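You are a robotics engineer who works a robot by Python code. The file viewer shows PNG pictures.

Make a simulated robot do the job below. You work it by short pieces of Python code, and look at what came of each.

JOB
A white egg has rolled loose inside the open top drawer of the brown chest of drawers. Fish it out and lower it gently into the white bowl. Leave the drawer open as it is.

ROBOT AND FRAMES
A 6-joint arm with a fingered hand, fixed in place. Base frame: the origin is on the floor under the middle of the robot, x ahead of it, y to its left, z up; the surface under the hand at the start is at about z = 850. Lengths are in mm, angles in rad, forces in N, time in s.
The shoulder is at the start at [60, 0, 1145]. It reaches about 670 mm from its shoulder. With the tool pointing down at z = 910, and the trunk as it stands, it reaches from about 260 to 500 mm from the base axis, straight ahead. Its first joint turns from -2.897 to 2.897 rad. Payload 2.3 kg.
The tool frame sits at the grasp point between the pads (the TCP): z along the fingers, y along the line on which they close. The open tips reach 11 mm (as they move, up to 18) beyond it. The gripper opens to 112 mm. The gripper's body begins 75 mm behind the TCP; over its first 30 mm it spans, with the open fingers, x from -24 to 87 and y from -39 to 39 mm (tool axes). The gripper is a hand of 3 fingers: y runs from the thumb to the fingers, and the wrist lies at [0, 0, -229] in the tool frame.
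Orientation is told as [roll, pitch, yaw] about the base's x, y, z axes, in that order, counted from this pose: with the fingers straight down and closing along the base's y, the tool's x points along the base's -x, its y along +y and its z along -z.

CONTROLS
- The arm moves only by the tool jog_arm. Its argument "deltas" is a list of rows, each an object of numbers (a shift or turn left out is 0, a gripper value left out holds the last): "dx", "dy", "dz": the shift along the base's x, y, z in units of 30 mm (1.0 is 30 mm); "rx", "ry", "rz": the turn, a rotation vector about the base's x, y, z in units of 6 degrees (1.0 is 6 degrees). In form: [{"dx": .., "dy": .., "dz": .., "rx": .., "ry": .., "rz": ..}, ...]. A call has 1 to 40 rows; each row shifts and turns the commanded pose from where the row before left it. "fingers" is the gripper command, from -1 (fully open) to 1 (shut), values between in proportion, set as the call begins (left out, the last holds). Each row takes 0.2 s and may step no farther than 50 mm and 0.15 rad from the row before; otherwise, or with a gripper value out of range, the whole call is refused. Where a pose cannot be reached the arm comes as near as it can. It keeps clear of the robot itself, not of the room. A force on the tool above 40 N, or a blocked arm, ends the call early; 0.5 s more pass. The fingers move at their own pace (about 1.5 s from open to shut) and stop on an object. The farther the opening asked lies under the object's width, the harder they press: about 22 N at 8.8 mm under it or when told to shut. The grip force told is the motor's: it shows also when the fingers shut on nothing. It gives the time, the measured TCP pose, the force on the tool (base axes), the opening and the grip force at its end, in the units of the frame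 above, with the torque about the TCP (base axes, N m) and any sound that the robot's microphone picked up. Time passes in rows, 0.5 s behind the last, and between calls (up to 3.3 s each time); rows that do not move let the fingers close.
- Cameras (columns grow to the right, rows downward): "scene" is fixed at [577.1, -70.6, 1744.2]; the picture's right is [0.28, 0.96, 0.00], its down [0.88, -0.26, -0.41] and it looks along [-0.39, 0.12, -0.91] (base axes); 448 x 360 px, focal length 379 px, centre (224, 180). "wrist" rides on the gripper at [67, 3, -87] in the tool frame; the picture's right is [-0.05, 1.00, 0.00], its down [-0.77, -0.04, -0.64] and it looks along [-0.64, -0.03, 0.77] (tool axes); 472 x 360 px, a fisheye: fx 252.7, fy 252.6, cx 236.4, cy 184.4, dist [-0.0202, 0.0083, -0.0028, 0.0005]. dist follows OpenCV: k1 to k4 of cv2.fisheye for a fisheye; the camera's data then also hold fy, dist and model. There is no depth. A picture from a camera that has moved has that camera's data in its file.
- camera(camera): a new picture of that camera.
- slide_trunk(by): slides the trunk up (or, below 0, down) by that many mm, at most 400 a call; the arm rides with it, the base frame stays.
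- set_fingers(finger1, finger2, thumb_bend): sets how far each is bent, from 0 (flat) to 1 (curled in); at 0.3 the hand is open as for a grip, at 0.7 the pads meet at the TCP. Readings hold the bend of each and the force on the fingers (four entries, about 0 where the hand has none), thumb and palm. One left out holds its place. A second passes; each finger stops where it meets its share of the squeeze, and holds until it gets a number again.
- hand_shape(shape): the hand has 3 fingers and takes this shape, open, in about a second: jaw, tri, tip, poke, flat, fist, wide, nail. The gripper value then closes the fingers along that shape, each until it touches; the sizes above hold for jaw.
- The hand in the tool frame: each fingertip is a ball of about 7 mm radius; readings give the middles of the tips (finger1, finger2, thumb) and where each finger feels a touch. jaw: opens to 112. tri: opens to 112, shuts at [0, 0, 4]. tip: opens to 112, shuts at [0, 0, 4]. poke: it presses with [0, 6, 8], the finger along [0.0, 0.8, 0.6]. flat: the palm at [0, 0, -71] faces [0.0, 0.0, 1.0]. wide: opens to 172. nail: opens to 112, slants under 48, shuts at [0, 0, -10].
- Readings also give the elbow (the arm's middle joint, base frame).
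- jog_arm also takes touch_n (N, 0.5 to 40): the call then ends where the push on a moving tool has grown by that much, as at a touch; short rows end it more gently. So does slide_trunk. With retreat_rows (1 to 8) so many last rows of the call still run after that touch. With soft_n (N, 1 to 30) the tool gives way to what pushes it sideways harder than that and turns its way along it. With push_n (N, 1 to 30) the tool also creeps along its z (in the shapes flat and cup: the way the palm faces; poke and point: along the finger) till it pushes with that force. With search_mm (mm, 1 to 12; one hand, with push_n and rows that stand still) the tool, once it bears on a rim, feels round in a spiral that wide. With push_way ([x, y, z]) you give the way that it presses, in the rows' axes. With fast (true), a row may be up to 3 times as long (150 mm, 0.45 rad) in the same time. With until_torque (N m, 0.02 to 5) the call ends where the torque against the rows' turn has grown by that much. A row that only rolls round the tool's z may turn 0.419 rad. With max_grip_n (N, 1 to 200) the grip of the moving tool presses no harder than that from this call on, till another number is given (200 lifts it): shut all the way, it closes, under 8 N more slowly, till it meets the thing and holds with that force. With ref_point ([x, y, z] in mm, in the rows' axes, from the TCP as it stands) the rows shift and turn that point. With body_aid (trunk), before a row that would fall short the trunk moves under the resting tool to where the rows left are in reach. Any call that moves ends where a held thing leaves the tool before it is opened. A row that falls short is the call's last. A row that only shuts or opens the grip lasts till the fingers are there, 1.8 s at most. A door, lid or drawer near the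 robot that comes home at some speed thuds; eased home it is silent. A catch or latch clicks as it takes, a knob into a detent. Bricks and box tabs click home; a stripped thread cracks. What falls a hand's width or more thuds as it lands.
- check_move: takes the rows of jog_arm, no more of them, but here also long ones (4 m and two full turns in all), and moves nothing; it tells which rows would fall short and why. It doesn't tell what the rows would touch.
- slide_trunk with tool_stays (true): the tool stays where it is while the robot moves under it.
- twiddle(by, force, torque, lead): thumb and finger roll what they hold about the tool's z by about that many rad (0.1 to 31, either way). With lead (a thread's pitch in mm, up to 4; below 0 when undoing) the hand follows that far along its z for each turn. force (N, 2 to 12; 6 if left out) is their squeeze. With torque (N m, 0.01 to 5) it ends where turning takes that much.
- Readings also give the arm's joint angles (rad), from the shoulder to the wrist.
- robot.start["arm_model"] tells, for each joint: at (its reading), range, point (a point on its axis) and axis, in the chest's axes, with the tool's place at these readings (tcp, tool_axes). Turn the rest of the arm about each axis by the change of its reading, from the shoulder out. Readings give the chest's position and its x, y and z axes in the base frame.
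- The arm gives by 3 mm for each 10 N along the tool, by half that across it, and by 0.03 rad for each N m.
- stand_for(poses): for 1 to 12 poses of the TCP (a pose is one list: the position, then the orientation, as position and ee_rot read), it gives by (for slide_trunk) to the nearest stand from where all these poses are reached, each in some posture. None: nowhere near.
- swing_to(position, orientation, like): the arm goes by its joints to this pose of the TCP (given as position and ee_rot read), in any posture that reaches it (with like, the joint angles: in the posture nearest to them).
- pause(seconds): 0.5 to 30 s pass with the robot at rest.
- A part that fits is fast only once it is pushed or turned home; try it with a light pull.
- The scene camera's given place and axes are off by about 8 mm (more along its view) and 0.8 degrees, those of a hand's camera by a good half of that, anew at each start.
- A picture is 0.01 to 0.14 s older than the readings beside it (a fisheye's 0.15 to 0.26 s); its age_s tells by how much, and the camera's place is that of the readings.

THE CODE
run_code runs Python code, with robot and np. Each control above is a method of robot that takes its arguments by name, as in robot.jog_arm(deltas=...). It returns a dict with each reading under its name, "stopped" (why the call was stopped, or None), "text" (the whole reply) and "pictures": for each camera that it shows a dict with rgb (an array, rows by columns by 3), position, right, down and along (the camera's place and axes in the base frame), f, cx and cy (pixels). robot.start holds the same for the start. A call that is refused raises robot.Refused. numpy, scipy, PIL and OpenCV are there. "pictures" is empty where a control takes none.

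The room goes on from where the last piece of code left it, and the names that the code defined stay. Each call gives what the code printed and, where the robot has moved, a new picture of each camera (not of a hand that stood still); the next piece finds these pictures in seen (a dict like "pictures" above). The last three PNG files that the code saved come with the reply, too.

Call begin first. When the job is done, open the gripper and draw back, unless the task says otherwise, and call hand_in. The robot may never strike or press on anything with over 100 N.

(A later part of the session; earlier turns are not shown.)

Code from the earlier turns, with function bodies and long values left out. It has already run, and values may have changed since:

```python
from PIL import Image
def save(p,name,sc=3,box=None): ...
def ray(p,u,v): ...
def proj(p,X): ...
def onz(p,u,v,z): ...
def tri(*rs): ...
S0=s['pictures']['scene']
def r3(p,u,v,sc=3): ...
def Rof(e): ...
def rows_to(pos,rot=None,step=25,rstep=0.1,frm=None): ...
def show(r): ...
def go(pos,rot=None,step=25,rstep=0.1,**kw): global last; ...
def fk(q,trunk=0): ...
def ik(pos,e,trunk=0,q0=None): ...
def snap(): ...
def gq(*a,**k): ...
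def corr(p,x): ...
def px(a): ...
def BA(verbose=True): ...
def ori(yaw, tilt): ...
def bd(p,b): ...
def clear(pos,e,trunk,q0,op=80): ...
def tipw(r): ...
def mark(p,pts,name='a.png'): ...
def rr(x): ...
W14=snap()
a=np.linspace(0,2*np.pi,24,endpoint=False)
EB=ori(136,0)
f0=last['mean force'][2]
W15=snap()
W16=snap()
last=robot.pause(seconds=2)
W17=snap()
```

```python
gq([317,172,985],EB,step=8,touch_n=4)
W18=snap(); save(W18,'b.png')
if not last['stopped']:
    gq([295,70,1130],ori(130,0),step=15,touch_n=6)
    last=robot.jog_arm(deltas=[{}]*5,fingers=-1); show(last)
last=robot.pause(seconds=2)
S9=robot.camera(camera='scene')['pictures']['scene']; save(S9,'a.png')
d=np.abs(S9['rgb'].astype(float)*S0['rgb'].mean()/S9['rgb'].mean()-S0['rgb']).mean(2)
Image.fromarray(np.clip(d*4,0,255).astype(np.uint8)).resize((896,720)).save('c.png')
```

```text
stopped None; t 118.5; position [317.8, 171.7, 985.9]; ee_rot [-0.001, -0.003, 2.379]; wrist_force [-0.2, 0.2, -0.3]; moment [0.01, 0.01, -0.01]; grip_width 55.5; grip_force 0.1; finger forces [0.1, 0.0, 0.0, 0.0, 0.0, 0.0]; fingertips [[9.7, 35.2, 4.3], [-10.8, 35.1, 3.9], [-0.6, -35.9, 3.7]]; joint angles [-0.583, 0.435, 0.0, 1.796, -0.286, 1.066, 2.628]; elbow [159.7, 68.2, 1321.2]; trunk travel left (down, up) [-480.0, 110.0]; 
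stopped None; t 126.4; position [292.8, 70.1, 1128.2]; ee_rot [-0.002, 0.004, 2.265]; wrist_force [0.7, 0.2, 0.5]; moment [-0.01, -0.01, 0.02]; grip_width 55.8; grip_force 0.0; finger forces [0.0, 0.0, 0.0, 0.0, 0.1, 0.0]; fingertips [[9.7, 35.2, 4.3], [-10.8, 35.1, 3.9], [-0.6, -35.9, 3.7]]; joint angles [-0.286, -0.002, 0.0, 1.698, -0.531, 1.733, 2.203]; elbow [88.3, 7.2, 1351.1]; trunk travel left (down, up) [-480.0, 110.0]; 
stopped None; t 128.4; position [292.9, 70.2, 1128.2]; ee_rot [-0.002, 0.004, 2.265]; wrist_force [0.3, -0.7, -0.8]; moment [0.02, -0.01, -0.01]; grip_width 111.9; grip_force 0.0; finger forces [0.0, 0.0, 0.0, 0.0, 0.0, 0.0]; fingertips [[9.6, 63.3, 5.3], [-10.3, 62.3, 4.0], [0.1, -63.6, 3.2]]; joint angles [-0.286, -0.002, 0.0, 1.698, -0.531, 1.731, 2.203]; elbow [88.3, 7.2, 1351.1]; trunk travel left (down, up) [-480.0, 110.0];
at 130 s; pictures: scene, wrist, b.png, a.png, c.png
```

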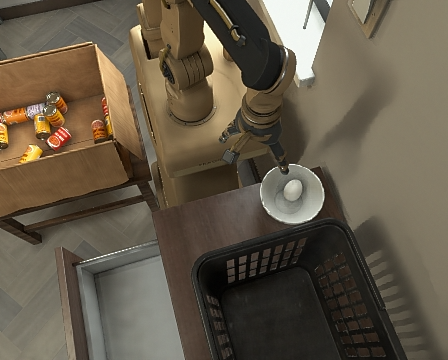

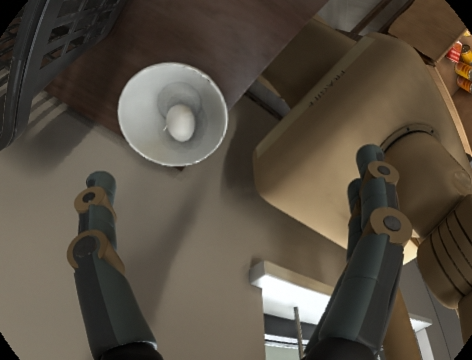

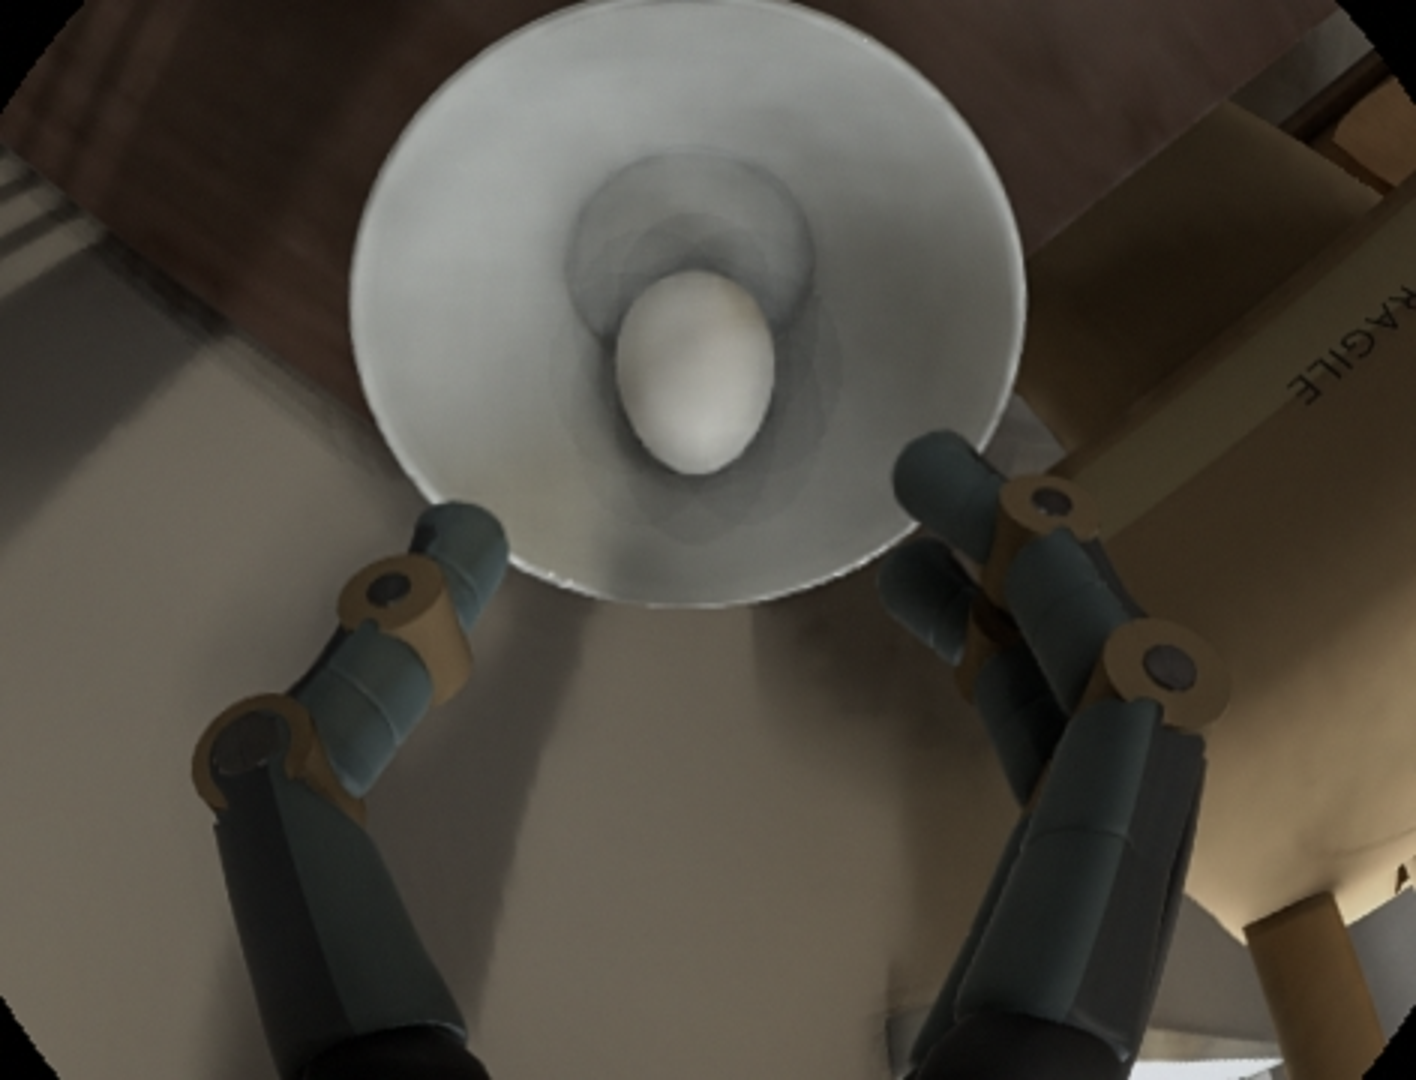

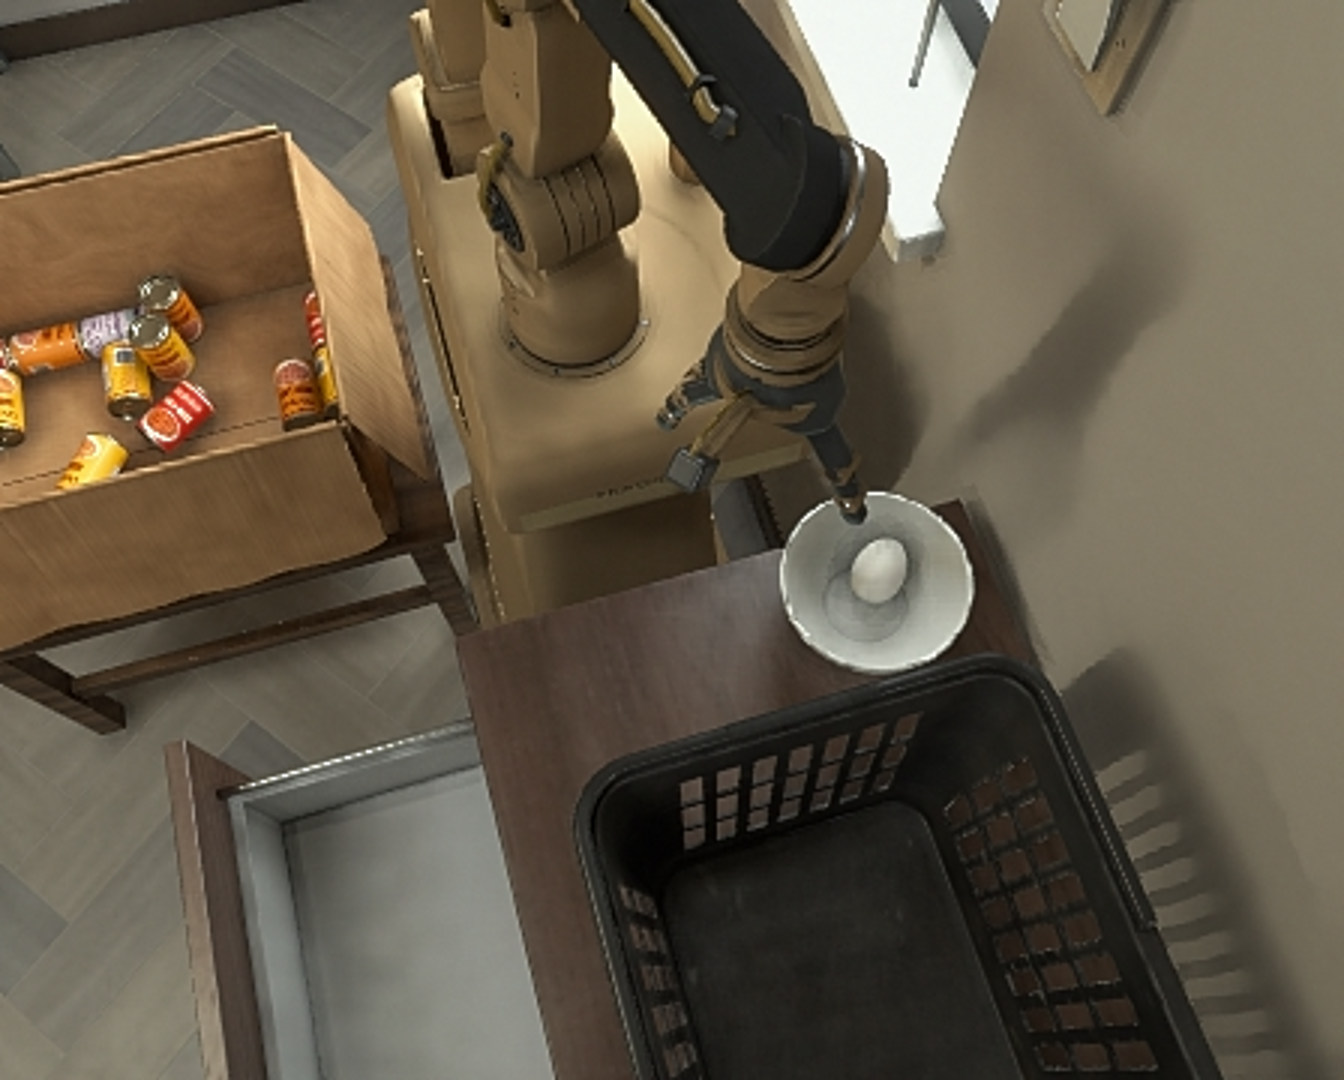

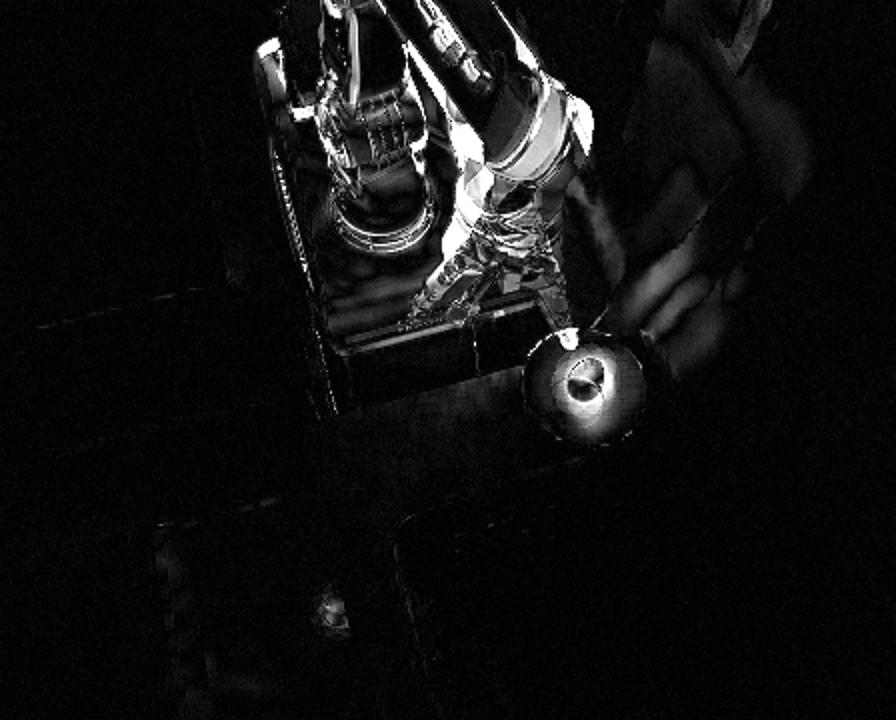

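Request:
hand_in()

```text
Handed in.
```

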